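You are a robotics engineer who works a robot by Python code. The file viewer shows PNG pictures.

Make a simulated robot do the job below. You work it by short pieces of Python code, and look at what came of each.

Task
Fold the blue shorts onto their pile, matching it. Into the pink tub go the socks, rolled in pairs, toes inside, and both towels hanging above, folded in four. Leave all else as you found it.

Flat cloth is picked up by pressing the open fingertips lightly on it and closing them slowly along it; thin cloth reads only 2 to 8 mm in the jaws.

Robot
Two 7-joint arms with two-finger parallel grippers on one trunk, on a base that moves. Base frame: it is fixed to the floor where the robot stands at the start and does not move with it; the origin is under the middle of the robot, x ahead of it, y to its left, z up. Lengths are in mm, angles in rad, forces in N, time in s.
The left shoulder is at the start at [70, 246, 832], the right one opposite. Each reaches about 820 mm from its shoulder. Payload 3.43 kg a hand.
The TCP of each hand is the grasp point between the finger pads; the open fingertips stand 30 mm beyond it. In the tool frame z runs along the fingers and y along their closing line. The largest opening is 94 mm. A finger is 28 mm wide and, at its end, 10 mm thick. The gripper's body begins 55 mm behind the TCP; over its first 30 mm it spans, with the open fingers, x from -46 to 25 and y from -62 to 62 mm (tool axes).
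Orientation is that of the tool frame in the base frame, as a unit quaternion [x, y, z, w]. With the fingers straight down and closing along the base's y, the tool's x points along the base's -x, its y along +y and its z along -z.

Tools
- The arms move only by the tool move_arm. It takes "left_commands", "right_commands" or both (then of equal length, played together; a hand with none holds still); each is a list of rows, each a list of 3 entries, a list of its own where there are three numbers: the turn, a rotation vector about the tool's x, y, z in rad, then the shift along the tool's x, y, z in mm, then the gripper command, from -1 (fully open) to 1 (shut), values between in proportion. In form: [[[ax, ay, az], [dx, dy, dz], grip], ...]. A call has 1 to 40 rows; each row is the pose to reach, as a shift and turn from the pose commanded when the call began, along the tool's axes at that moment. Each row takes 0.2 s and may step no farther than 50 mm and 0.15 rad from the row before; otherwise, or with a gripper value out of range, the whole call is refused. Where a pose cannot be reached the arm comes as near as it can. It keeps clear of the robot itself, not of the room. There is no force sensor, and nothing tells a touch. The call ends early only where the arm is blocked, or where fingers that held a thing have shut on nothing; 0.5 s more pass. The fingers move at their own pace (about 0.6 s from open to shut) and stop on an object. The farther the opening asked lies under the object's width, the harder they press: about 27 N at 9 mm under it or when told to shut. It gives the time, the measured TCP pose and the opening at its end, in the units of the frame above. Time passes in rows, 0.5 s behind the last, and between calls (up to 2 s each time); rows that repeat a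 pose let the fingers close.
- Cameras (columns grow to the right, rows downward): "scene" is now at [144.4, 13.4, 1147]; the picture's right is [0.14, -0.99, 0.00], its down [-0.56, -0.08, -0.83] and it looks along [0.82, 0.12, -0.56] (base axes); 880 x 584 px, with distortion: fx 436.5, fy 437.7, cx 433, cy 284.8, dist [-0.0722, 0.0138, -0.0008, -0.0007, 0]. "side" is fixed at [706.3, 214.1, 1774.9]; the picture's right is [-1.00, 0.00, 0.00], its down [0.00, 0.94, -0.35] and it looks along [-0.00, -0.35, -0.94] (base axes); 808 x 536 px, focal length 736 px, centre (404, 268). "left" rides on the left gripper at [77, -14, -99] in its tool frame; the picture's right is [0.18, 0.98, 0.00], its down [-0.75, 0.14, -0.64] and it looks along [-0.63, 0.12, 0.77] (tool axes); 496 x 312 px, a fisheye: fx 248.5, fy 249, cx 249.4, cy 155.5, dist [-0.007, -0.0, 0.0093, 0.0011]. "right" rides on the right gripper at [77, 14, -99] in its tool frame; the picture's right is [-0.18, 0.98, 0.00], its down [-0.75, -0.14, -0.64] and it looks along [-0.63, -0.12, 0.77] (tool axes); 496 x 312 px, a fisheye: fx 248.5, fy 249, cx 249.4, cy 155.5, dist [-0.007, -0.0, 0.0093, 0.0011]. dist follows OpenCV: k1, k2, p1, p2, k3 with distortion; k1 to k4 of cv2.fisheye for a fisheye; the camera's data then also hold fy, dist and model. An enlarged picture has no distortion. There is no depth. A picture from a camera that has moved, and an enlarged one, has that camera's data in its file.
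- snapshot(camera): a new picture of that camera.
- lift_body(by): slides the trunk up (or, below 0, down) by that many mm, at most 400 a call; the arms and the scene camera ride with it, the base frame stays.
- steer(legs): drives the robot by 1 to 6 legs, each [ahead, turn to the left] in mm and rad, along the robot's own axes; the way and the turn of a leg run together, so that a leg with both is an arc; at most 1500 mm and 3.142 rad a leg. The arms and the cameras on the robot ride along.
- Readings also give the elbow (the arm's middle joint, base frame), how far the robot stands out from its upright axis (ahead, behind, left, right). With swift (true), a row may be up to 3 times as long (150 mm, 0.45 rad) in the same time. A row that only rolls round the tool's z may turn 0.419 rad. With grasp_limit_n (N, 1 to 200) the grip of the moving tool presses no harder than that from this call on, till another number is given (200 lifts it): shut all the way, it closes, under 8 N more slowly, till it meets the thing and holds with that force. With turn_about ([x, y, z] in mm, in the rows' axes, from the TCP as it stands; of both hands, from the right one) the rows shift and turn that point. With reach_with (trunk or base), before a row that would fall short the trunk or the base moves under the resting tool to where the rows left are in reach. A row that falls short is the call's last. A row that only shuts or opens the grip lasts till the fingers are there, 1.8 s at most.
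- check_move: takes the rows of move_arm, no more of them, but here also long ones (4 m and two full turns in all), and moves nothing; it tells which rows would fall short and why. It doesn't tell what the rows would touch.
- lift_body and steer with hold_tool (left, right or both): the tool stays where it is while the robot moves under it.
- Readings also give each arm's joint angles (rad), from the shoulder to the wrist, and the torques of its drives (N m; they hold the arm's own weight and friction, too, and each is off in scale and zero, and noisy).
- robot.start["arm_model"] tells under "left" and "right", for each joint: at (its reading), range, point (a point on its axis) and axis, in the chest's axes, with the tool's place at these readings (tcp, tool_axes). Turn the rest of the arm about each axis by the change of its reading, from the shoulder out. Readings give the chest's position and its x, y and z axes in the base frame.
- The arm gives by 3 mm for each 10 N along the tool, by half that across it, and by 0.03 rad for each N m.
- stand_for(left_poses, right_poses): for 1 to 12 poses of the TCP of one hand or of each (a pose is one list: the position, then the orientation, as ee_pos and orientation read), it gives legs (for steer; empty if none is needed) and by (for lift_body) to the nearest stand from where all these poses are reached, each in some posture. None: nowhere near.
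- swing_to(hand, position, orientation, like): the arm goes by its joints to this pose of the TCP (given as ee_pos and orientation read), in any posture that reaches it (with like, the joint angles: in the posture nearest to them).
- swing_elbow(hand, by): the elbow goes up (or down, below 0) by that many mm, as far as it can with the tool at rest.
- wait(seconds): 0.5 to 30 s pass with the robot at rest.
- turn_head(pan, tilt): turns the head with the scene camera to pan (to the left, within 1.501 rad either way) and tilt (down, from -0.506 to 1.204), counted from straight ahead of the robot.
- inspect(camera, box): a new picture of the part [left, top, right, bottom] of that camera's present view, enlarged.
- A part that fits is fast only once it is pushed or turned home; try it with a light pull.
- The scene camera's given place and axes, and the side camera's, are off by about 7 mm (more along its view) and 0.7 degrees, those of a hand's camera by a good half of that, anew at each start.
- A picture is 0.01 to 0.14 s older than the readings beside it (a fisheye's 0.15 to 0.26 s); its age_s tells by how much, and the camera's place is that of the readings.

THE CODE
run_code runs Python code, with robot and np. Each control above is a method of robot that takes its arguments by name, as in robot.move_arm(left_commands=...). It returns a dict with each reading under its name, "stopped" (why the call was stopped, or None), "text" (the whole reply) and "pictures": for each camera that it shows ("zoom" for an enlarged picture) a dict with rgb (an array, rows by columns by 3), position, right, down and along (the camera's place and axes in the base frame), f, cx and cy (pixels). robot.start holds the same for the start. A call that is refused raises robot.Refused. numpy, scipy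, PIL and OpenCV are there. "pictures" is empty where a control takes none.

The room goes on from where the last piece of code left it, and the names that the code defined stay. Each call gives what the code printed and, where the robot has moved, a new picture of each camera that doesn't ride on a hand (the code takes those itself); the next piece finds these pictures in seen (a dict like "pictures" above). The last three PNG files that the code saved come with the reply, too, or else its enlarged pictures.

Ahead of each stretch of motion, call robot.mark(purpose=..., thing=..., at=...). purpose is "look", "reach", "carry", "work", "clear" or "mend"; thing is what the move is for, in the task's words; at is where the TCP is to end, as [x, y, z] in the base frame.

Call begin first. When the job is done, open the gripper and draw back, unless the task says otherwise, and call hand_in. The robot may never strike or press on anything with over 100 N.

Request:
begin()

```text
The code runs in /workdir/runs/start0.
time: 0.0
left_ee_pos: [444.2, 208.4, 933.0]
left_orientation: [0.001, 1.0, 0.001, -0.001]
left_opening: 94.0
left_joint angles: [2.628, 0.716, 1.045, 1.614, -0.009, -2.251, 1.58]
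left_joint torques: [9.91, -3.93, 7.06, -5.09, 0.03, 0.15, -0.02]
left_elbow: [198.0, 417.0, 1030.0]
right_ee_pos: [341.3, -109.6, 980.1]
right_orientation: [0.0, 1.0, 0.0, 0.0]
right_opening: 94.0
right_joint angles: [2.623, 0.616, 1.384, 1.716, 0.243, -2.381, 2.058]
right_joint torques: [9.86, 0.36, 5.11, -7.69, -0.05, 0.0, 0.09]
right_elbow: [200.0, -390.0, 1049.0]
trunk travel left (down, up): [-412.0, 428.0]
robot x, y, heading: [-2.0, 1.5, 0.004]
stands out: [500.0, 270.0, 500.0, 460.0]
chest position: [0.1, 0.0, 832.2]
chest axes: [[1.0, 0.0, -0.0001], [0.0, 1.0, 0.0], [0.0001, 0.0, 1.0]]
head pan, tilt: [0.14, 0.599]
at 0 s; pictures: scene, side
```

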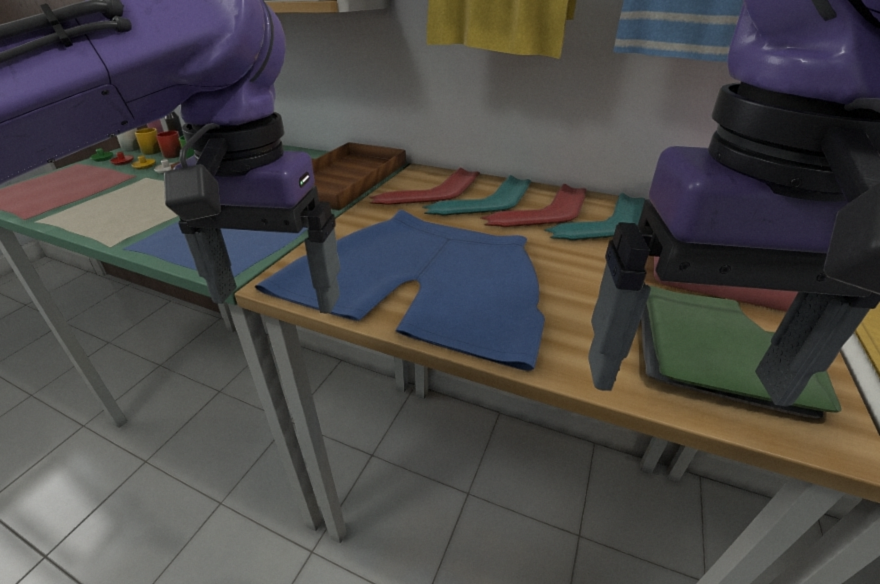

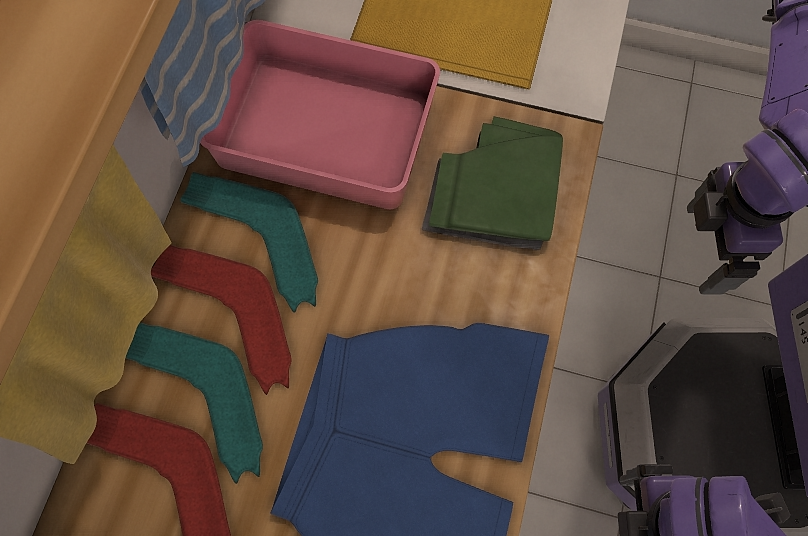

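```python
import numpy as np, json
s=robot.start
print(s.keys())
for k,v in s['pictures'].items():
    print(k,{a:(b if a!='rgb' else b.shape) for a,b in v.items()})
print(json.dumps(s['arm_model'],default=lambda o:o.tolist()))
print(s['text'])
from PIL import Image
for c in ['left','right']:
    r=robot.snapshot(camera=c)
    p=r['pictures'][c]
    print({a:(b if a!='rgb' else b.shape) for a,b in p.items()})
    Image.fromarray(p['rgb']).resize((992,624)).save(f'{c}.png')
import os; print(os.listdir('.'))
```

```text
dict_keys(['stopped', 'text', 'time', 'left_ee_pos', 'left_orientation', 'left_opening', 'left_joint angles', 'left_joint torques', 'left_elbow', 'right_ee_pos', 'right_orientation', 'right_opening', 'right_joint angles', 'right_joint torques', 'right_elbow', 'trunk travel left (down, up)', 'robot x, y, heading', 'stands out', 'chest position', 'chest axes', 'head pan, tilt', 'pictures', 'arm_model'])
scene {'position': array([ 144.4,   13.4, 1147. ]), 'right': array([ 0.1398, -0.9902,  0.    ]), 'down': array([-0.5582, -0.0789, -0.826 ]), 'along': array([ 0.8179,  0.1155, -0.5637]), 'f': 436.5, 'cx': 433.0, 'cy': 284.8, 'fy': 437.7, 'dist': array([-0.0722,  0.0138, -0.0008, -0.0007,  0.    ]), 'model': 'radial', 'age_s': 0.02, 'rgb': (584, 880, 3)}
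right {'position': array([ 264.5,  -94.6, 1080.1]), 'right': array([ 1.824e-01,  9.832e-01, -9.000e-04]), 'down': array([ 0.7521, -0.1391,  0.6441]), 'along': array([ 0.6332, -0.1181, -0.7649]), 'f': 248.5, 'cx': 249.4, 'cy': 155.5, 'fy': 249.0, 'dist': array([-0.007 , -0.    ,  0.0093,  0.0011]), 'model': 'fisheye', 'age_s': 0.249, 'rgb': (312, 496, 3)}
left {'position': array([ 366.4,  193.7, 1032.9]), 'right': array([-1.837e-01,  9.829e-01,  2.000e-04]), 'down': array([0.7532, 0.1406, 0.6426]), 'along': array([ 0.6316,  0.1182, -0.7662]), 'f': 248.5, 'cx': 249.4, 'cy': 155.5, 'fy': 249.0, 'dist': array([-0.007 , -0.    ,  0.0093,  0.0011]), 'model': 'fisheye', 'age_s': 0.2, 'rgb': (312, 496, 3)}
side {'position': array([ 706.3,  214.1, 1774.9]), 'right': array([-1.   ,  0.004,  0.   ]), 'down': array([ 0.0038,  0.9372, -0.3487]), 'along': array([-0.0014, -0.3487, -0.9372]), 'f': 736.3, 'cx': 404.0, 'cy': 268.0, 'age_s': 0.082, 'rgb': (536, 808, 3)}
{"left": {"at": [2.62829, 0.71576, 1.0451, 1.61391, -0.00925, -2.25095, 1.579], "range": [[-1.15192, 2.96706], [-0.40143, 2.56563], [-2.56563, 2.56563], [0.03491, 2.51327], [-2.86234, 2.86234], [-2.86234, 2.86234], [-3.00197, 3.00197]], "point": [[69.9, 177.0, 0.1], [69.9, 246.2, 0.1], [102.1, 303.2, 57.2], [198.4, 416.9, 197.8], [285.2, 362.7, 241.1], [444.2, 207.9, 291.0], [444.2, 208.0, 236.0]], "axis": [[0.0, -1.0, 0.0], [-0.8712, 0.0, 0.491], [-0.3705, -0.6562, -0.6574], [0.5918, 0.3787, -0.7116], [-0.6993, 0.6803, -0.2195], [-0.8654, 0.0073, 0.501], [0.0009, -0.0019, 1.0]], "slides": [false, false, false, false, false, false, false], "tcp": [444.0, 208.3, 101.0], "tool_axes": [[-1.0, 0.0013, 0.0009], [0.0013, 1.0, 0.0019], [-0.0009, 0.0019, -1.0]]}, "right": {"at": [2.62271, 0.61523, 1.38387, 1.71583, 0.2433, -2.38098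, 2.05827], "range": [[-1.15192, 2.96706], [-0.40143, 2.56563], [-2.56563, 2.56563], [0.03491, 2.51327], [-2.86234, 2.86234], [-2.86234, 2.86234], [-3.00197, 3.00197]], "point": [[69.9, -177.1, 0.1], [69.9, -246.3, 0.1], [105.1, -296.5, 61.7], [200.3, -389.7, 217.3], [254.7, -309.3, 271.2], [341.0, -109.7, 338.0], [341.0, -109.7, 283.0]], "axis": [[0.0, -1.0, 0.0], [0.8684, 0.0, -0.4958], [0.4049, -0.5772, 0.7091], [-0.8001, 0.1517, 0.5803], [0.3795, 0.8773, 0.2938], [0.7653, 0.4063, -0.4992], [0.001, 0.0004, -1.0]], "slides": [false, false, false, false, false, false, false], "tcp": [341.2, -109.6, 148.0], "tool_axes": [[-1.0, -0.0006, -0.001], [-0.0006, 1.0, 0.0004], [0.001, 0.0004, -1.0]]}}
time: 0.0
left_ee_pos: [444.2, 208.4, 933.0]
left_orientation: [0.001, 1.0, 0.001, -0.001]
left_opening: 94.0
left_joint angles: [2.628, 0.716, 1.045, 1.614, -0.009, -2.251, 1.58]
left_joint torques: [9.91, -3.93, 7.06, -5.09, 0.03, 0.15, -0.02]
left_elbow: [198.0, 417.0, 1030.0]
right_ee_pos: [341.3, -109.6, 980.1]
right_orientation: [0.0, 1.0, 0.0, 0.0]
right_opening: 94.0
right_joint angles: [2.623, 0.616, 1.384, 1.716, 0.243, -2.381, 2.058]
right_joint torques: [9.86, 0.36, 5.11, -7.69, -0.05, 0.0, 0.09]
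right_elbow: [200.0, -390.0, 1049.0]
trunk travel left (down, up): [-412.0, 428.0]
robot x, y, heading: [-2.0, 1.5, 0.004]
stands out: [500.0, 270.0, 500.0, 460.0]
chest position: [0.1, 0.0, 832.2]
chest axes: [[1.0, 0.0, -0.0001], [0.0, 1.0, 0.0], [0.0001, 0.0, 1.0]]
head pan, tilt: [0.14, 0.599]
{'position': array([ 366.4,  193.7, 1032.9]), 'right': array([-1.837e-01,  9.829e-01,  2.000e-04]), 'down': array([0.7532, 0.1406, 0.6426]), 'along': array([ 0.6316,  0.1182, -0.7662]), 'f': 248.5, 'cx': 249.4, 'cy': 155.5, 'fy': 249.0, 'dist': array([-0.007 , -0.    ,  0.0093,  0.0011]), 'model': 'fisheye', 'age_s': 0.2, 'rgb': (312, 496, 3)}
{'position': array([ 264.5,  -94.6, 1080.1]), 'right': array([ 1.824e-01,  9.832e-01, -9.000e-04]), 'down': array([ 0.7521, -0.1391,  0.6441]), 'along': array([ 0.6332, -0.1181, -0.7649]), 'f': 248.5, 'cx': 249.4, 'cy': 155.5, 'fy': 249.0, 'dist': array([-0.007 , -0.    ,  0.0093,  0.0011]), 'model': 'fisheye', 'age_s': 0.249, 'rgb': (312, 496, 3)}
['now.json', '.link', '.new', '.mark', '.shown', 'printed.txt', 'left.png', 'pics', 'right.png']
at 0 s; pictures: left.png, right.png
```

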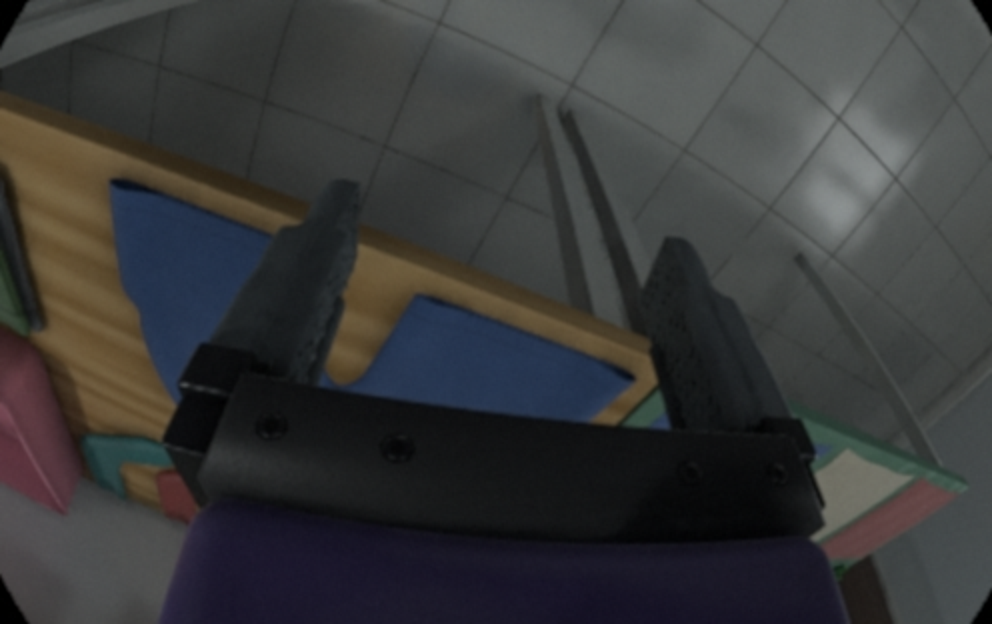

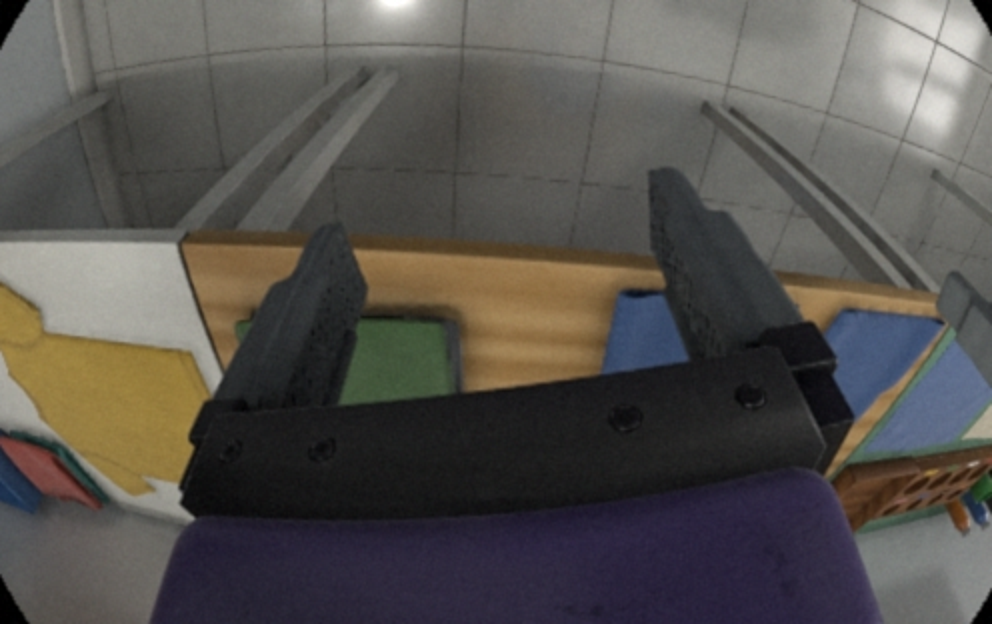

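```python
def zoom(cam,box,name=None):
    r=robot.inspect(camera=cam,box=list(box))
    p=r['pictures']['zoom']
    if name: Image.fromarray(p['rgb']).save(name+'.png')
    return p
z1=zoom('side',[400,90,600,270],'z1')
print({a:(b if a!='rgb' else b.shape) for a,b in z1.items()})
z2=zoom('side',[60,150,360,536],'z2')
z3=zoom('side',[250,300,580,536],'z3')
```

```text
{'position': array([ 706.3,  214.1, 1774.9]), 'right': array([-1.   ,  0.004,  0.   ]), 'down': array([ 0.0038,  0.9372, -0.3487]), 'along': array([-0.0014, -0.3487, -0.9372]), 'f': 2192.6, 'cx': 118.1, 'cy': 530.0, 'age_s': 0.082, 'rgb': (536, 808, 3)}
at 0 s; pictures: z1.png, z2.png, z3.png
```

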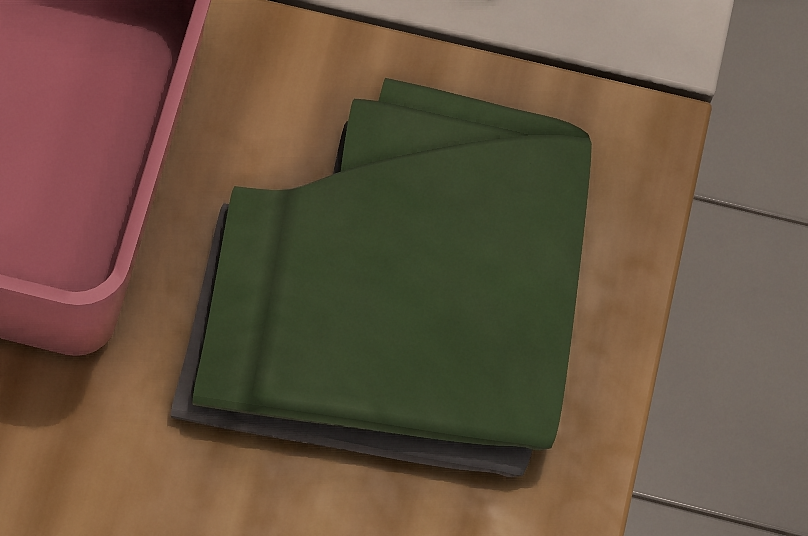

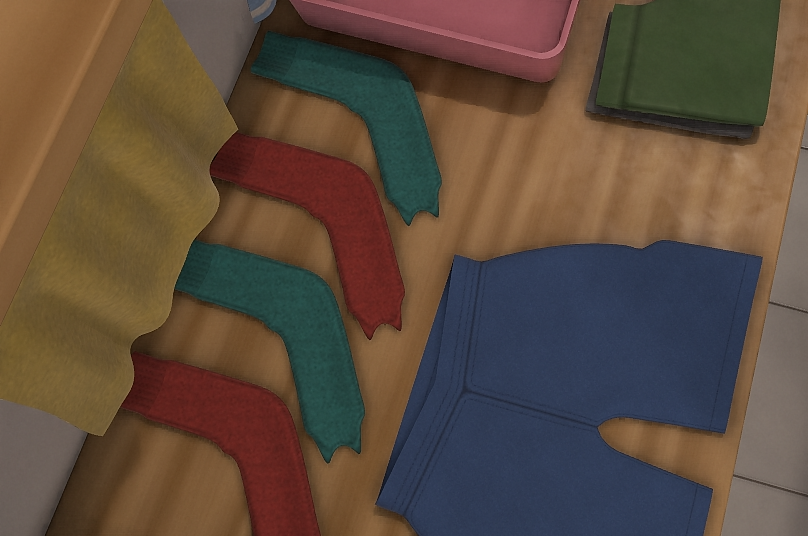

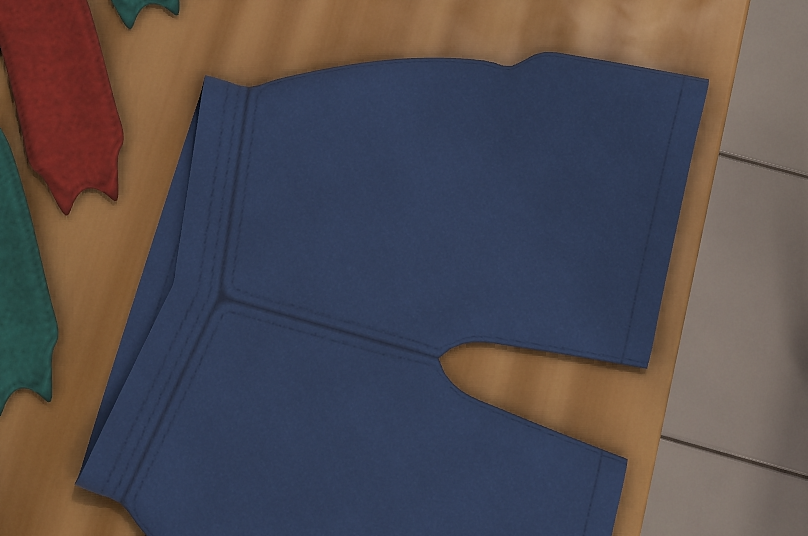

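```python
import cv2
from scipy.spatial.transform import Rotation as Rot
from scipy.optimize import least_squares
def Kof(p): return np.array([[p['f'],0,p['cx']],[0,p.get('fy',p['f']),p['cy']],[0,0,1.]])
def Rof(p): return np.array([p['right'],p['down'],p['along']],float)
def ray(p,uv):
    uv=np.array(uv,float).reshape(-1,1,2); K=Kof(p); m=p.get('model')
    if m=='fisheye': n=cv2.fisheye.undistortPoints(uv,K,np.array(p['dist'],float))
    elif m=='radial': n=cv2.undistortPointsIter(uv,K,np.array(p['dist'],float),None,None,(3,100,1e-9))
    else: n=cv2.undistortPoints(uv,K,None)
    n=n.reshape(-1,2); d=np.c_[n,np.ones(len(n))]@Rof(p)
    return d/np.linalg.norm(d,axis=1,keepdims=True)
def onz(p,uv,z):
    d=ray(p,uv); o=np.array(p['position'],float)
    t=(z-o[2])/d[:,2]
    r=o+d*t[:,None]
    return r[0] if np.ndim(uv)==1 else r
def proj(p,X):
    X=np.array(X,float).reshape(-1,3); c=(X-np.array(p['position']))@Rof(p).T; K=Kof(p); m=p.get('model')
    if m=='fisheye':
        r=np.hypot(c[:,0],c[:,1]); th=np.arctan2(r,c[:,2]); k=p['dist']
        td=th*(1+k[0]*th**2+k[1]*th**4+k[2]*th**6+k[3]*th**8)
        return np.c_[K[0,0]*td*c[:,0]/r+K[0,2],K[1,1]*td*c[:,1]/r+K[1,2]]
    D=np.array(p['dist'],float) if m=='radial' else None
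    return cv2.projectPoints(c.reshape(-1,1,3),np.zeros(3),np.zeros(3),K,D)[0].reshape(-1,2)
def tri(*obs):
    A=np.zeros((3,3));b=np.zeros(3);L=[]
    for p,uv in obs:
        d=ray(p,uv)[0];o=np.array(p['position'],float);M=np.eye(3)-np.outer(d,d);A+=M;b+=M@o;L.append((M,o))
    X=np.linalg.solve(A,b)
    return X.round(1),[round(float(np.linalg.norm(M@(X-o))),1) for M,o in L]
np.set_printoptions(suppress=True,precision=1,linewidth=150)
S0=s['pictures']['scene'];D0=s['pictures']['side']
for n,a,b in [('shorts hem R',(531,369),(548,335)),('hem inner R',(396,331),(523,461)),('hem inner L',(357,319),(513,502)),('waist R',(526,237),(329,334)),('waist L',(401,210),(272,514)),('crotch',(417,280),(432,458)),('green near L',(645,374),(549,240))]:
    print(n,tri((S0,a),(D0,b)))
zs=zoom('scene',[230,140,680,400],'zs')
robot.mark(purpose='look',thing='towels',at=[444,208,933])
r=robot.turn_head(pan=0.0,tilt=-0.05)
print(r['text'])
```

```text
shorts hem R (array([507.1, -49.4, 793.7]), [2.4, 2.4])
hem inner R (array([551.4, 116.9, 792.5]), [0.6, 0.6])
hem inner L (array([566.6, 169.5, 793.9]), [2.6, 2.6])
waist R (array([807.5, -51.4, 802.1]), [0.8, 0.8])
waist L (array([871.6, 178.3, 806.5]), [2.5, 2.5])
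crotch (array([669.6, 111.6, 791.2]), [0.3, 0.3])
green near L (array([ 500.6, -176.6,  810. ]), [9.2, 9.2])
time: 1.4
left_ee_pos: [444.2, 208.4, 933.0]
left_orientation: [0.001, 1.0, 0.001, -0.001]
left_opening: 94.0
left_joint angles: [2.628, 0.716, 1.045, 1.614, -0.009, -2.251, 1.58]
left_joint torques: [9.85, -3.9, 7.06, -5.11, 0.03, 0.14, -0.03]
left_elbow: [199.0, 417.0, 1030.0]
right_ee_pos: [341.3, -109.6, 980.1]
right_orientation: [0.0, 1.0, 0.0, 0.0]
right_opening: 94.0
right_joint angles: [2.623, 0.616, 1.384, 1.716, 0.243, -2.381, 2.058]
right_joint torques: [9.52, 0.27, 5.07, -7.45, -0.06, 0.01, 0.05]
right_elbow: [200.0, -390.0, 1049.0]
trunk travel left (down, up): [-412.0, 428.0]
robot x, y, heading: [-2.0, 1.5, 0.004]
stands out: [500.0, 270.0, 500.0, 460.0]
chest position: [0.1, 0.0, 832.2]
chest axes: [[1.0, 0.0, -0.0001], [0.0, 1.0, 0.0], [0.0001, 0.0, 1.0]]
head pan, tilt: [0.002, -0.047]
at 1 s; pictures: scene, side, zs.png
```

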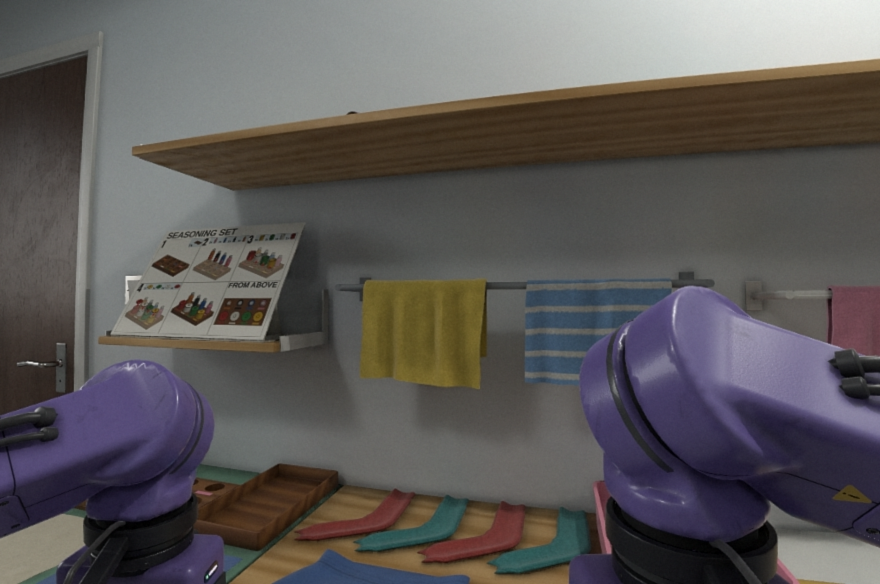

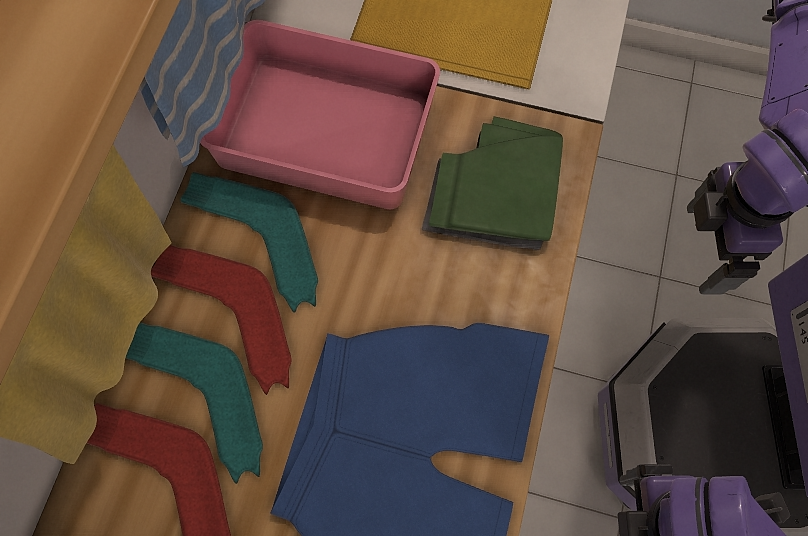

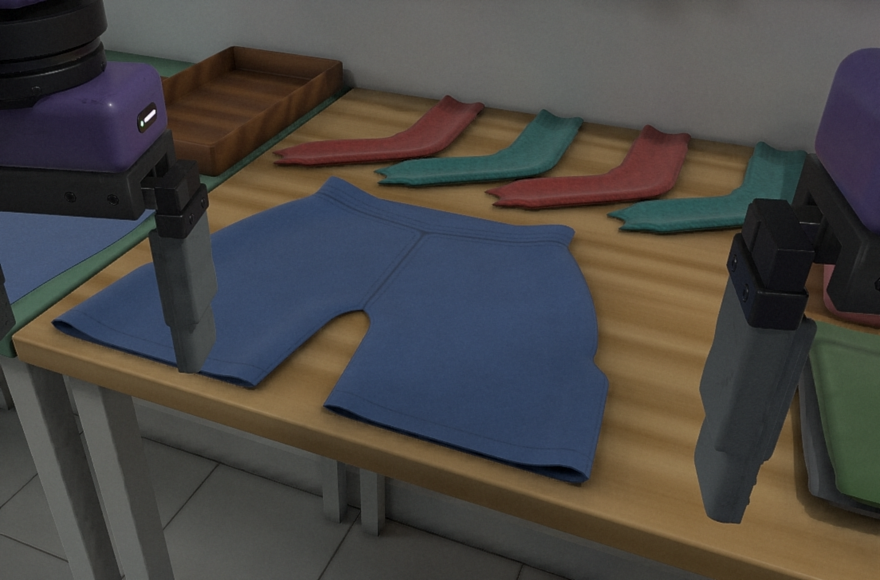

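```python
S1=seen['scene'];D1=seen['side']
print({a:(b if a!='rgb' else b.shape) for a,b in S1.items()})
za=zoom('scene',[320,250,540,410],'za')
zb=zoom('scene',[510,250,730,410],'zb')
zc=zoom('side',[0,0,300,480],'zc')
print(tri((S1,(481,388)),(D1,(171,243))))
print(tri((S1,(361,378)),(D1,(76,464))))
print(tri((S1,(526,383)),(D1,(185,166))))
print(tri((S1,(526,383)),(D0,(185,166)),(S0,(615,52))))
print(tri((D0,(171,243)),(S0,(561,57))),tri((D0,(76,464)),(S0,(428,43))))
```

```text
{'position': array([ 147. ,    0.2, 1211.4]), 'right': array([ 0., -1.,  0.]), 'down': array([ 0.,  0., -1.]), 'along': array([1., 0., 0.]), 'f': 436.5, 'cx': 433.0, 'cy': 284.8, 'fy': 437.7, 'dist': array([-0.1,  0. , -0. , -0. ,  0. ]), 'model': 'radial', 'age_s': 0.051, 'rgb': (584, 880, 3)}
(array([ 949.8,  -83.7, 1060.2]), [2.7, 2.7])
(array([1011.5,  144.4, 1069. ]), [0.5, 0.5])
(array([ 940.2, -166.4, 1071.3]), [0.6, 0.6])
(array([ 939.9, -166.3, 1072.1]), [0.7, 0.9, 0.9])
(array([ 949.4,  -82.5, 1060.7]), [1.8, 1.8]) (array([1010.1,  144.9, 1071.9]), [0.3, 0.3])
at 1 s; pictures: za.png, zb.png, zc.png
```

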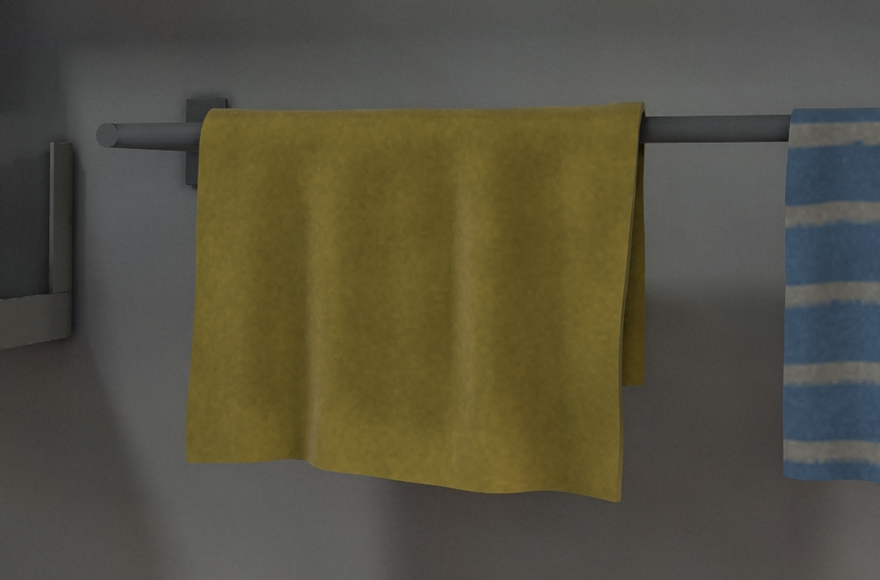

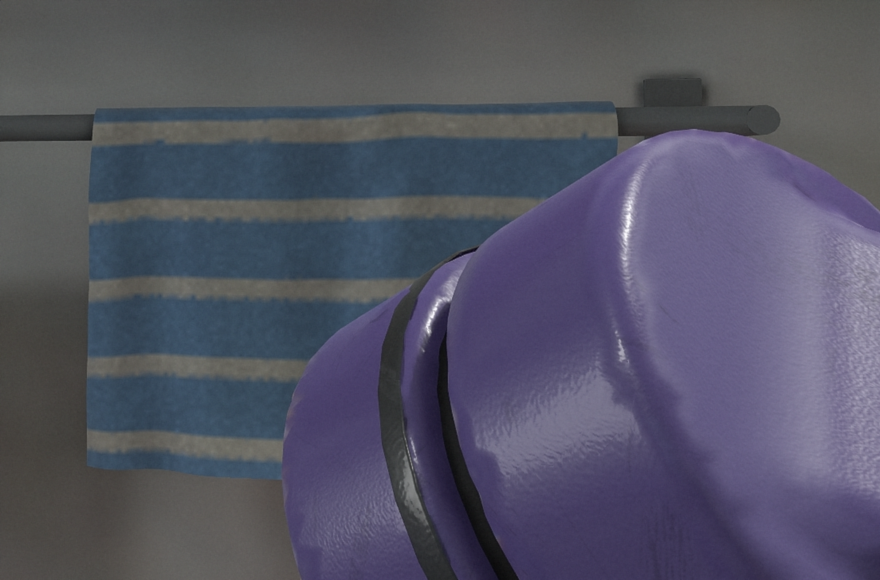

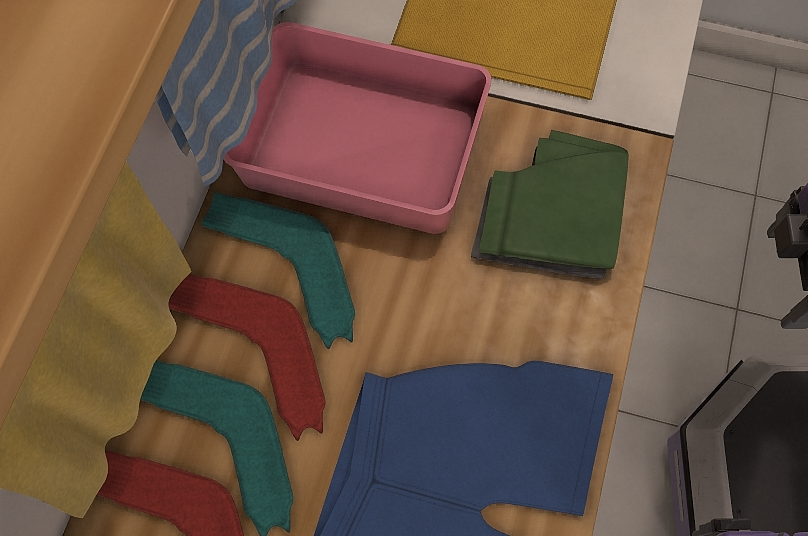

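```python
L0=s['pictures']['left'];R0=s['pictures']['right']
print('near L corner',tri((S0,(235,294)),(L0,(326.5,175)),(R0,(468.5,153))))
print('near R corner',tri((D0,(602,123)),(R0,(90.5,122))))
print('hem R',tri((S0,(531,369)),(D0,(548,335)),(L0,(55,90.5)),(R0,(311,145.5))))
print('hem Linner',tri((S0,(357,319)),(D0,(513,502)),(L0,(208.5,147.5)),(R0,(423,155))))
print('hem L',tri((S0,(256,287)),(L0,(317.5,189)),(R0,(472,160.5))))
print('far L corner',tri((S0,(412,164)),(S1,(344,485))))
from PIL import ImageDraw
def ortho(p,z,x0=420,x1=1150,y0=-560,y1=460,sc=1.0,name=None,grid=50,pts=None):
    xs=np.arange(x1,x0,-1/sc);ys=np.arange(y1,y0,-1/sc)
    X,Y=np.meshgrid(xs,ys,indexing='ij')
    P=np.c_[X.ravel(),Y.ravel(),np.full(X.size,z)]
    uv=proj(p,P).reshape(X.shape+(2,)).astype(np.float32)
    im=cv2.remap(p['rgb'],uv[...,0],uv[...,1],cv2.INTER_CUBIC)
    im=(255*(im/255.)**0.75).astype(np.uint8)
    I=Image.fromarray(im);d=ImageDraw.Draw(I,'RGBA')
    if grid:
        for x in range(int(np.ceil(x0/grid)*grid),int(x1),grid):
            d.line([(0,(x1-x)*sc),(I.width,(x1-x)*sc)],fill=(255,255,255,60));d.text((2,(x1-x)*sc),str(x),fill=(255,255,0))
        for y in range(int(np.ceil(y0/grid)*grid),int(y1),grid):
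            d.line([((y1-y)*sc,0),((y1-y)*sc,I.height)],fill=(255,255,255,60));d.text(((y1-y)*sc+1,2),str(y),fill=(255,255,0))
    if pts is not None:
        for q in pts:
            u,v=(y1-q[1])*sc,(x1-q[0])*sc; d.ellipse([u-3,v-3,u+3,v+3],outline=(255,0,255))
    if name: I.save(name+'.png')
    return I
ortho(D0,790,name='o1');ortho(S0,790,name='o2')
# fingertip check
for h in ['left','right']:
    c=np.array(s[h+'_ee_pos'])
    for sg in (1,-1):
        X=c+[0,sg*52,-30]; print(h,sg,proj(S0,X),proj(D0,X))
```

```text
near L corner (array([624.4, 374.5, 754.7]), [16.9, 9.0, 9.8])
near R corner (array([ 396.7, -393.6,  775.6]), [4.2, 4.2])
hem R (array([507.2, -46.9, 787.7]), [3.7, 6.4, 4.9, 3.9])
hem Linner (array([565.3, 173.2, 790.1]), [3.3, 6.6, 5.3, 3.6])
hem L (array([614.1, 341.2, 789. ]), [5.3, 2.7, 4.0])
far L corner (array([1184.3,  212.9,  786.8]), [0.1, 0.1])
left 1 [[221.3 300.1]] [[645.  586.3]]
left -1 [[324.5 309.8]] [[634.2 486.8]]
right 1 [[592.6 380.2]] [[712.6 294.8]]
right -1 [[765.  394.9]] [[699.9 214.4]]
at 1 s; pictures: o1.png, o2.png
```

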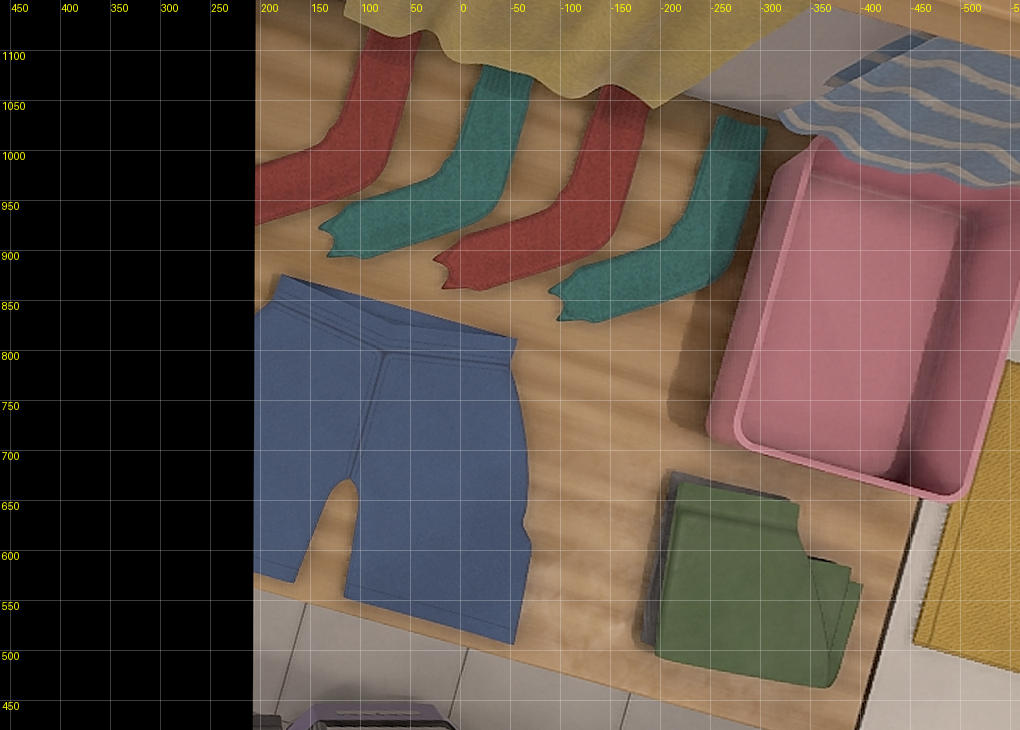

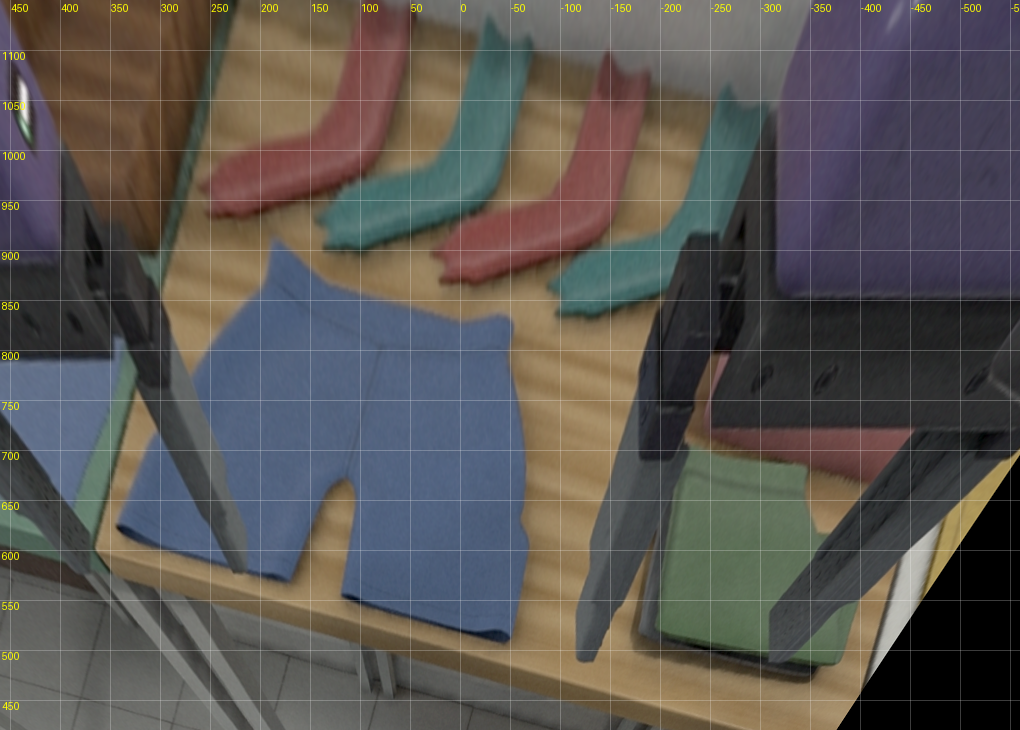

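```python
e1=onz(D0,[(602,123),(519,535)],786);print(e1,np.degrees(np.arctan2(*(e1[1]-e1[0])[:2])))
e2=onz(S0,[(235,294),(560,386),(870,477)],786);print(e2,np.degrees(np.arctan2(*(e2[0]-e2[2])[:2])))
TH=np.radians(-14.9)
U=np.array([np.cos(TH),np.sin(TH),0]);V=np.array([-np.sin(TH),np.cos(TH),0]);Z=np.array([0,0,1.])
RT=np.c_[U,V,Z]
def B(p): return np.array(p,float)@RT.T
def T(p): return np.array(p,float)@RT
def ortho(p,z,x0=440,x1=1120,y0=-330,y1=560,sc=1.1,name=None,grid=50,pts=None):
    xs=np.arange(x1,x0,-1/sc);ys=np.arange(y1,y0,-1/sc)
    X,Y=np.meshgrid(xs,ys,indexing='ij')
    P=B(np.c_[X.ravel(),Y.ravel(),np.full(X.size,z)])
    uv=proj(p,P).reshape(X.shape+(2,)).astype(np.float32)
    im=cv2.remap(p['rgb'],uv[...,0],uv[...,1],cv2.INTER_CUBIC)
    im=(255*(im/255.)**0.7).astype(np.uint8)
    I=Image.fromarray(im);d=ImageDraw.Draw(I,'RGBA')
    if grid:
        for x in range(int(np.ceil(x0/grid)*grid),int(x1),grid):
            d.line([(0,(x1-x)*sc),(I.width,(x1-x)*sc)],fill=(255,255,255,50));d.text((2,(x1-x)*sc),str(x),fill=(255,255,0))
        for y in range(int(np.ceil(y0/grid)*grid),int(y1),grid):
            d.line([((y1-y)*sc,0),((y1-y)*sc,I.height)],fill=(255,255,255,50));d.text(((y1-y)*sc+1,2),str(y),fill=(255,255,0))
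    if pts is not None:
        for q in pts:
            u,v=(y1-q[1])*sc,(x1-q[0])*sc; d.ellipse([u-3,v-3,u+3,v+3],outline=(255,0,255))
    if name: I.save(name+'.png')
    return I
ortho(D0,790,name='o1')
zoom('side',[170,160,340,320],'z1');zoom('side',[560,200,808,536],'z2')
```

```text
[[ 397.7 -391.8  786. ]
 [ 561.1  206.5  786. ]] 15.275062805398829
[[ 604.8  366.8  786. ]
 [ 491.9  -79.3  786. ]
 [ 409.7 -362.4  786. ]] 14.985166891192163
at 1 s; pictures: o1.png, z1.png, z2.png
```

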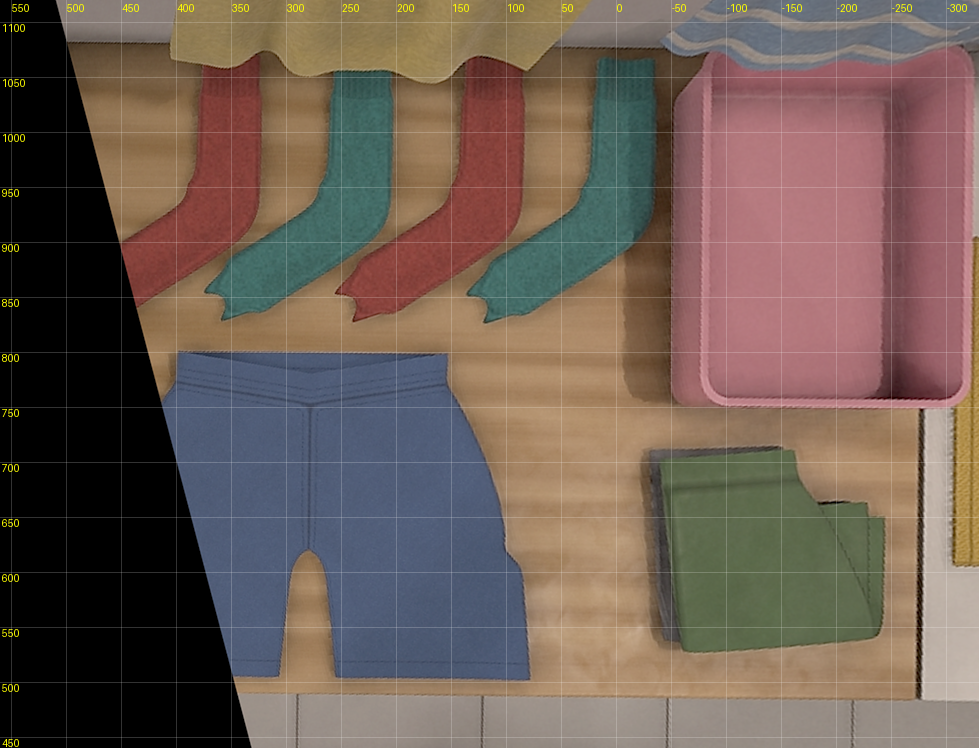

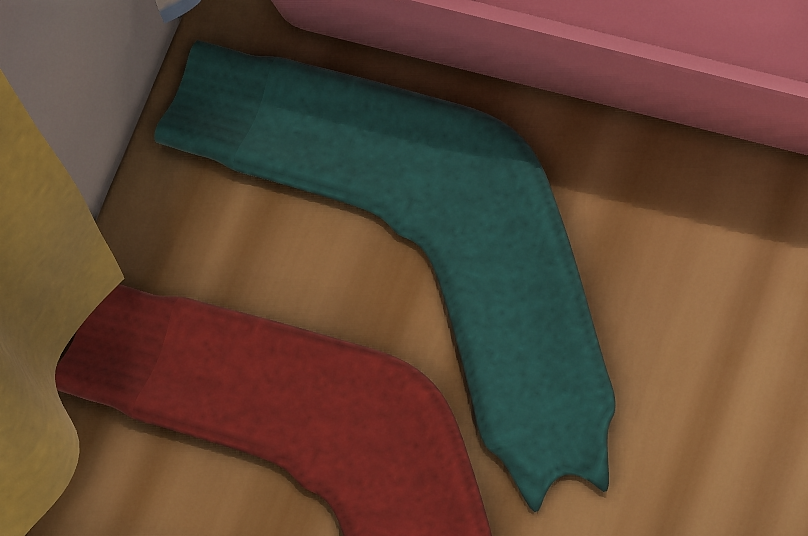

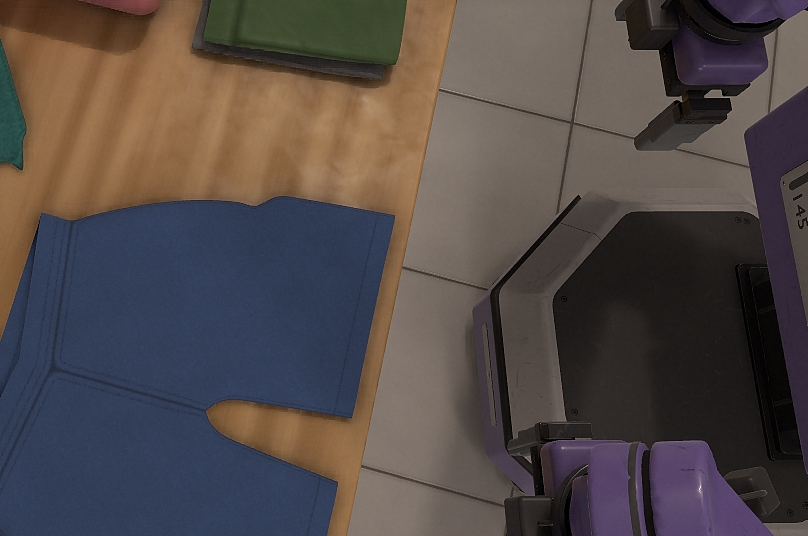

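```python
AM=s['arm_model']
def rotm(a,t):
    a=np.array(a,float);a/=np.linalg.norm(a);K=np.array([[0,-a[2],a[1]],[a[2],0,-a[0]],[-a[1],a[0],0]])
    return np.eye(3)+np.sin(t)*K+(1-np.cos(t))*K@K
MOD={}
for h in AM:
    m=AM[h];ax=np.array(m['axis'],float);ax/=np.linalg.norm(ax,axis=1,keepdims=True)
    MOD[h]=dict(at=np.array(m['at']),rg=np.array(m['range']),pt=np.array(m['point'],float),ax=ax,tcp=np.array(m['tcp'],float),R=Rot.from_matrix(np.array(m['tool_axes']).T).as_matrix())
def fk(h,q):
    m=MOD[h];R=np.eye(3);t=np.zeros(3);P=[];A=[]
    for i in range(7):
        P.append(R@m['pt'][i]+t);A.append(R@m['ax'][i])
        Ri=rotm(m['ax'][i],q[i]-m['at'][i]);t=t+R@(m['pt'][i]-Ri@m['pt'][i]);R=R@Ri
    return R@m['tcp']+t,R@m['R'],np.array(P),np.array(A)
def ik(h,p,R,q0,iters=60,qpref=None,w=0.05):
    m=MOD[h];q=np.array(q0,float);lo=m['rg'][:,0]+0.03;hi=m['rg'][:,1]-0.03
    for it in range(iters):
        x,Rx,P,A=fk(h,q);e=np.r_[(p-x)/300,Rot.from_matrix(R@Rx.T).as_rotvec()]
        if np.linalg.norm(e)<1e-3 and it>3: break
        J=np.vstack([np.cross(A,x-P).T/300,A.T])
        mid=(lo+hi)/2;half=(hi-lo)/2;g=-((q-mid)/half)**5*w
        free=np.ones(7)
        for k in range(3):
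            Jf=J*free;Ji=Jf.T@np.linalg.inv(Jf@Jf.T+1e-3*np.eye(6))
            dq=Ji@e+(np.eye(7)-Ji@Jf)@(g*free)
            bad=((q+dq<lo)&(q<=lo+1e-6))|((q+dq>hi)&(q>=hi-1e-6))
            if not (bad&(free>0)).any(): break
            free[bad]=0
        n=np.abs(dq).max()
        if n>0.3:dq*=0.3/n
        q=np.clip(q+dq*free,lo,hi)
    x,Rx,P,A=fk(h,q)
    return q,np.linalg.norm(p-x)+300*np.linalg.norm(Rot.from_matrix(R@Rx.T).as_rotvec())
def Rz(a): return rotm([0,0,1],np.radians(a))
def Ru(a): return rotm([1,0,0],np.radians(a))
def Rv(a): return rotm([0,1,0],np.radians(a))
DOWN=np.diag([-1.,1,-1])
def segd(a,b,c,d):
    s_=np.linspace(0,1,12)[:,None];X=a+(b-a)*s_;Y=c+(d-c)*s_
    return np.linalg.norm(X[:,None]-Y[None],axis=2).min()
def caps(h,q):
    x,R,P,A=fk(h,q)
    return [(P[1],P[3],55),(P[3],P[5],52),(P[5],x-R[:,2]*110,55),(x+R@[-10,-35,-80],x+R@[-10,35,-80],40),(x+R@[77,0,-99],x+R@[40,0,-99],28),(x-R[:,2]*55,x+R[:,2]*20,25)]
def armgap(ql,qr):
    return min(segd(a,b,c,d)-r-r2 for a,b,r in caps('left',ql) for c,d,r2 in caps('right',qr))
def chestgap(h,q):
    g=1e9
    for a,b,r in caps(h,q)[1:]:
        X=a+(b-a)*np.linspace(0,1,10)[:,None]
        for lo,hi in (([-100,-170,-200],[140,170,110]),([-50,-90,100],[170,90,430])):
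            g=min(g,(np.linalg.norm(X-np.clip(X,lo,hi),axis=1)-r).min())
    return g
def tochest(st,p,R):  # stand (u,v,heading deg rel. table, chest z); p,R in table frame
    Q=Rz(st[2]);return Q.T@(np.array(p,float)-[st[0],st[1],st[3]]),Q.T@R
def evalpath(st,path,q0=None,verbose=False):
    q={h:MOD[h]['at'].copy() for h in MOD} if q0 is None else dict(q0);worst=0;gap=1e9;cg=1e9;mm=9
    for step in path:
        for h,(p,R) in step.items():
            q[h],e=ik(h,*tochest(st,p,R),q[h]);worst=max(worst,e);cg=min(cg,chestgap(h,q[h]))
            rg=MOD[h]['rg'];mm=min(mm,(q[h]-rg[:,0]).min(),(rg[:,1]-q[h]).min())
            if verbose: print(h,np.round(p),np.round(q[h],2).tolist(),round(e,1),'elbow',(Rz(st[2])@fk(h,q[h])[2][3]+[st[0],st[1],st[3]]).round())
        if len(step)==2: gap=min(gap,armgap(q['left'],q['right']))
    return round(worst,1),round(gap),round(cg),round(mm,2)
def foldpath(nearhand,lean=35):
    far='right' if nearhand=='left' else 'left';path=[]
    for a in (0,60,120,180):
        t=np.radians(a);R=Ru(lean*a/180)@DOWN
        f=lambda u,r:(np.array([u,279+r*np.cos(t),795+0.8*r*np.sin(t)])-R[:,2]*30,R)
        path.append({nearhand:f(530,178),far:f(770,105)})
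    return path
print(Ru(35)@DOWN)
import itertools,time
t0=time.time()
for nh in('left','right'):
    res=[]
    for st in itertools.product((180,240,290),(60,140,220,300,380),(-30,-15,0,15,30),(1080,)):
        r_=evalpath(st,foldpath(nh))
        if r_[0]<3: res.append((min(r_[1],r_[2]),st,r_))
    res.sort(reverse=True);print(nh,*res[:8],sep='\n')
print(time.time()-t0)
```

```text
[[-1.   0.   0. ]
 [ 0.   0.8  0.6]
 [ 0.   0.6 -0.8]]
left
right
(-28, (290, 380, -30, 1080), (np.float64(0.3), 23, -28, np.float64(0.03)))
8.797098636627197
at 1 s; pictures: none, as the robot has not moved
```

```python
for h in MOD:
    P=MOD[h]['pt'];print(np.linalg.norm(P[3]-P[1]),np.linalg.norm(P[5]-P[3]))
    x,R,P,A=fk(h,np.zeros(7));print(x,R,P,A,sep='\n')
    print(max((np.linalg.norm(fk(h,[0,0,0,e,0,0,0])[2][5]-P[1]),e) for e in np.arange(0,1,0.05)))
for cz in (832,950,1080):
    print('chest',cz)
    for x in (700,650,600,550,450,350,250):
        row=''
        for y in range(600,-350,-100):
            q,e=ik('left',np.array([x,y,820-cz]),DOWN,MOD['left']['at'])
            row+=f'{e:5.0f}'
        print(x,row)
```

```text
291.09453790821976 335.83460214814073
[  69.9  246.3 -814. ]
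[[-1.  0.  0.]
 [ 0.  1.  0.]
 [-0.  0. -1.]]
[[  69.9  177.     0.1]
 [  69.9  246.2    0.1]
 [  69.9  246.2  -86.8]
 [  40.3  246.2 -289.5]
 [  70.   246.2 -396.6]
 [  70.   246.2 -624. ]
 [  70.   246.3 -679. ]]
[[ 0.  -1.   0. ]
 [ 1.   0.   0. ]
 [-0.   0.   1. ]
 [ 0.   1.   0. ]
 [-0.  -0.   1. ]
 [-0.  -0.9  0.5]
 [-0.  -0.   1. ]]
(np.float64(626.9224179879106), np.float64(0.2))
291.1074715633386 335.8049731615063
[  69.9 -246.4 -814. ]
[[-1.  0.  0.]
 [ 0.  1. -0.]
 [-0. -0. -1.]]
[[  69.9 -177.1    0.1]
 [  69.9 -246.3    0.1]
 [  69.9 -246.3  -86.8]
 [  40.2 -246.4 -289.5]
 [  69.9 -246.4 -396.5]
 [  69.9 -246.5 -624. ]
 [  69.9 -246.4 -679. ]]
[[ 0.  -1.   0. ]
 [-1.   0.  -0. ]
 [ 0.  -0.  -1. ]
 [ 0.   1.  -0. ]
 [ 0.  -0.  -1. ]
 [ 0.  -0.9 -0.5]
 [ 0.  -0.  -1. ]]
(np.float64(626.9110729159522), np.float64(0.2))
chest 832
700   155   94   61   41   40   56   88  140  201  296
650   101   42    0    0    0    0   34   85  156  255
600    48    0    0    0    0    0    0   38  124  239
550     0    0    0    0    0    0    0    0   99  231
450     0    0    0    0    0    0    0    0   41  193
350     0    0    0    0    0    0    0    0    0  221
250     0    0    0    3    5    0    0    0    0  172
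chest 950
700   129   72   33   12   11   31   67  150  177  265
650    78   16    0    0    0    0    8  125  139  244
600    22    0    0    0    0    0    0   14  111  234
550     0    0    0    0    0    0    0    0   86  229
450     0    0    0    0    0    0    0    0    2  226
350     0    0    0    0    0    0    0    0    0  228
250     0    0   20   75   78   25    0    0    0  240
chest 1080
700   140   80   37   16   15   34   72  112  180  266
650    81   16    0    0    0    0   14   62  139  241
600    22    0    0    0    0    0    0   15  106  227
550     0    0    0    0    0    0    0    0   83  223
450     0    0    0    0    0    0    0    0    3  213
350     0    0    0    0    0    0    0    0    0  218
250     0    0   17   71   74   22    0    0    0  210
at 1 s; pictures: none, as the robot has not moved
```

```python
def foldpath(leanL,leanR,l0R=0,yawL=0,yawR=0):
    path=[]
    for a in (0,60,120,180):
        t=np.radians(a)
        def f(u,r,lean,yaw,l0=0):
            R=Ru(l0+(lean-l0)*a/180)@Rz(yaw)@DOWN
            return (np.array([u,279+r*np.cos(t),795+0.8*r*np.sin(t)])-R[:,2]*30,R)
        path.append({'left':f(535,175,leanL,yawL),'right':f(770,105,leanR,yawR,l0R)})
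    return path
t0=time.time()
for lean in (0,20):
    res=[]
    for st in itertools.product((150,190,230,270),(120,160,200,240,280),(-10,0,10,20),(900,1050)):
        r_=evalpath(st,foldpath(lean,30))
        res.append((round(min(r_[1],r_[2])-5*r_[0]),st,[float(x) for x in r_]))
    res.sort(reverse=True);print(lean,*res[:8],sep='\n')
print(time.time()-t0)
```

```text
0
(76, (150, 200, 20, 1050), [0.4, 78.0, 91.0, 0.03])
(72, (190, 240, 10, 1050), [0.2, 78.0, 73.0, 0.03])
(72, (190, 200, 10, 1050), [1.2, 78.0, 79.0, 0.03])
(64, (190, 160, 20, 1050), [0.1, 78.0, 65.0, 0.11])
(62, (190, 280, 0, 1050), [0.3, 63.0, 100.0, 0.06])
(59, (190, 160, 20, 900), [0.2, 78.0, 60.0, 0.19])
(59, (150, 200, 20, 900), [0.6, 78.0, 62.0, 0.03])
(52, (190, 200, 20, 1050), [0.1, 78.0, 52.0, 0.03])
20
(24, (230, 120, 20, 1050), [0.4, 75.0, 26.0, 0.03])
(15, (230, 120, 20, 900), [0.4, 80.0, 17.0, 0.08])
(13, (230, 200, 10, 1050), [4.0, 62.0, 33.0, 0.03])
(12, (230, 200, 10, 900), [1.3, 61.0, 19.0, 0.03])
(10, (190, 200, 10, 1050), [7.7, 49.0, 72.0, 0.03])
(4, (230, 160, 10, 1050), [6.9, 71.0, 39.0, 0.03])
(-10, (230, 240, 0, 900), [7.1, 46.0, 25.0, 0.03])
(-12, (270, 120, 20, 900), [0.1, 70.0, -12.0, 0.12])
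15.833345174789429
at 1 s; pictures: none, as the robot has not moved
```

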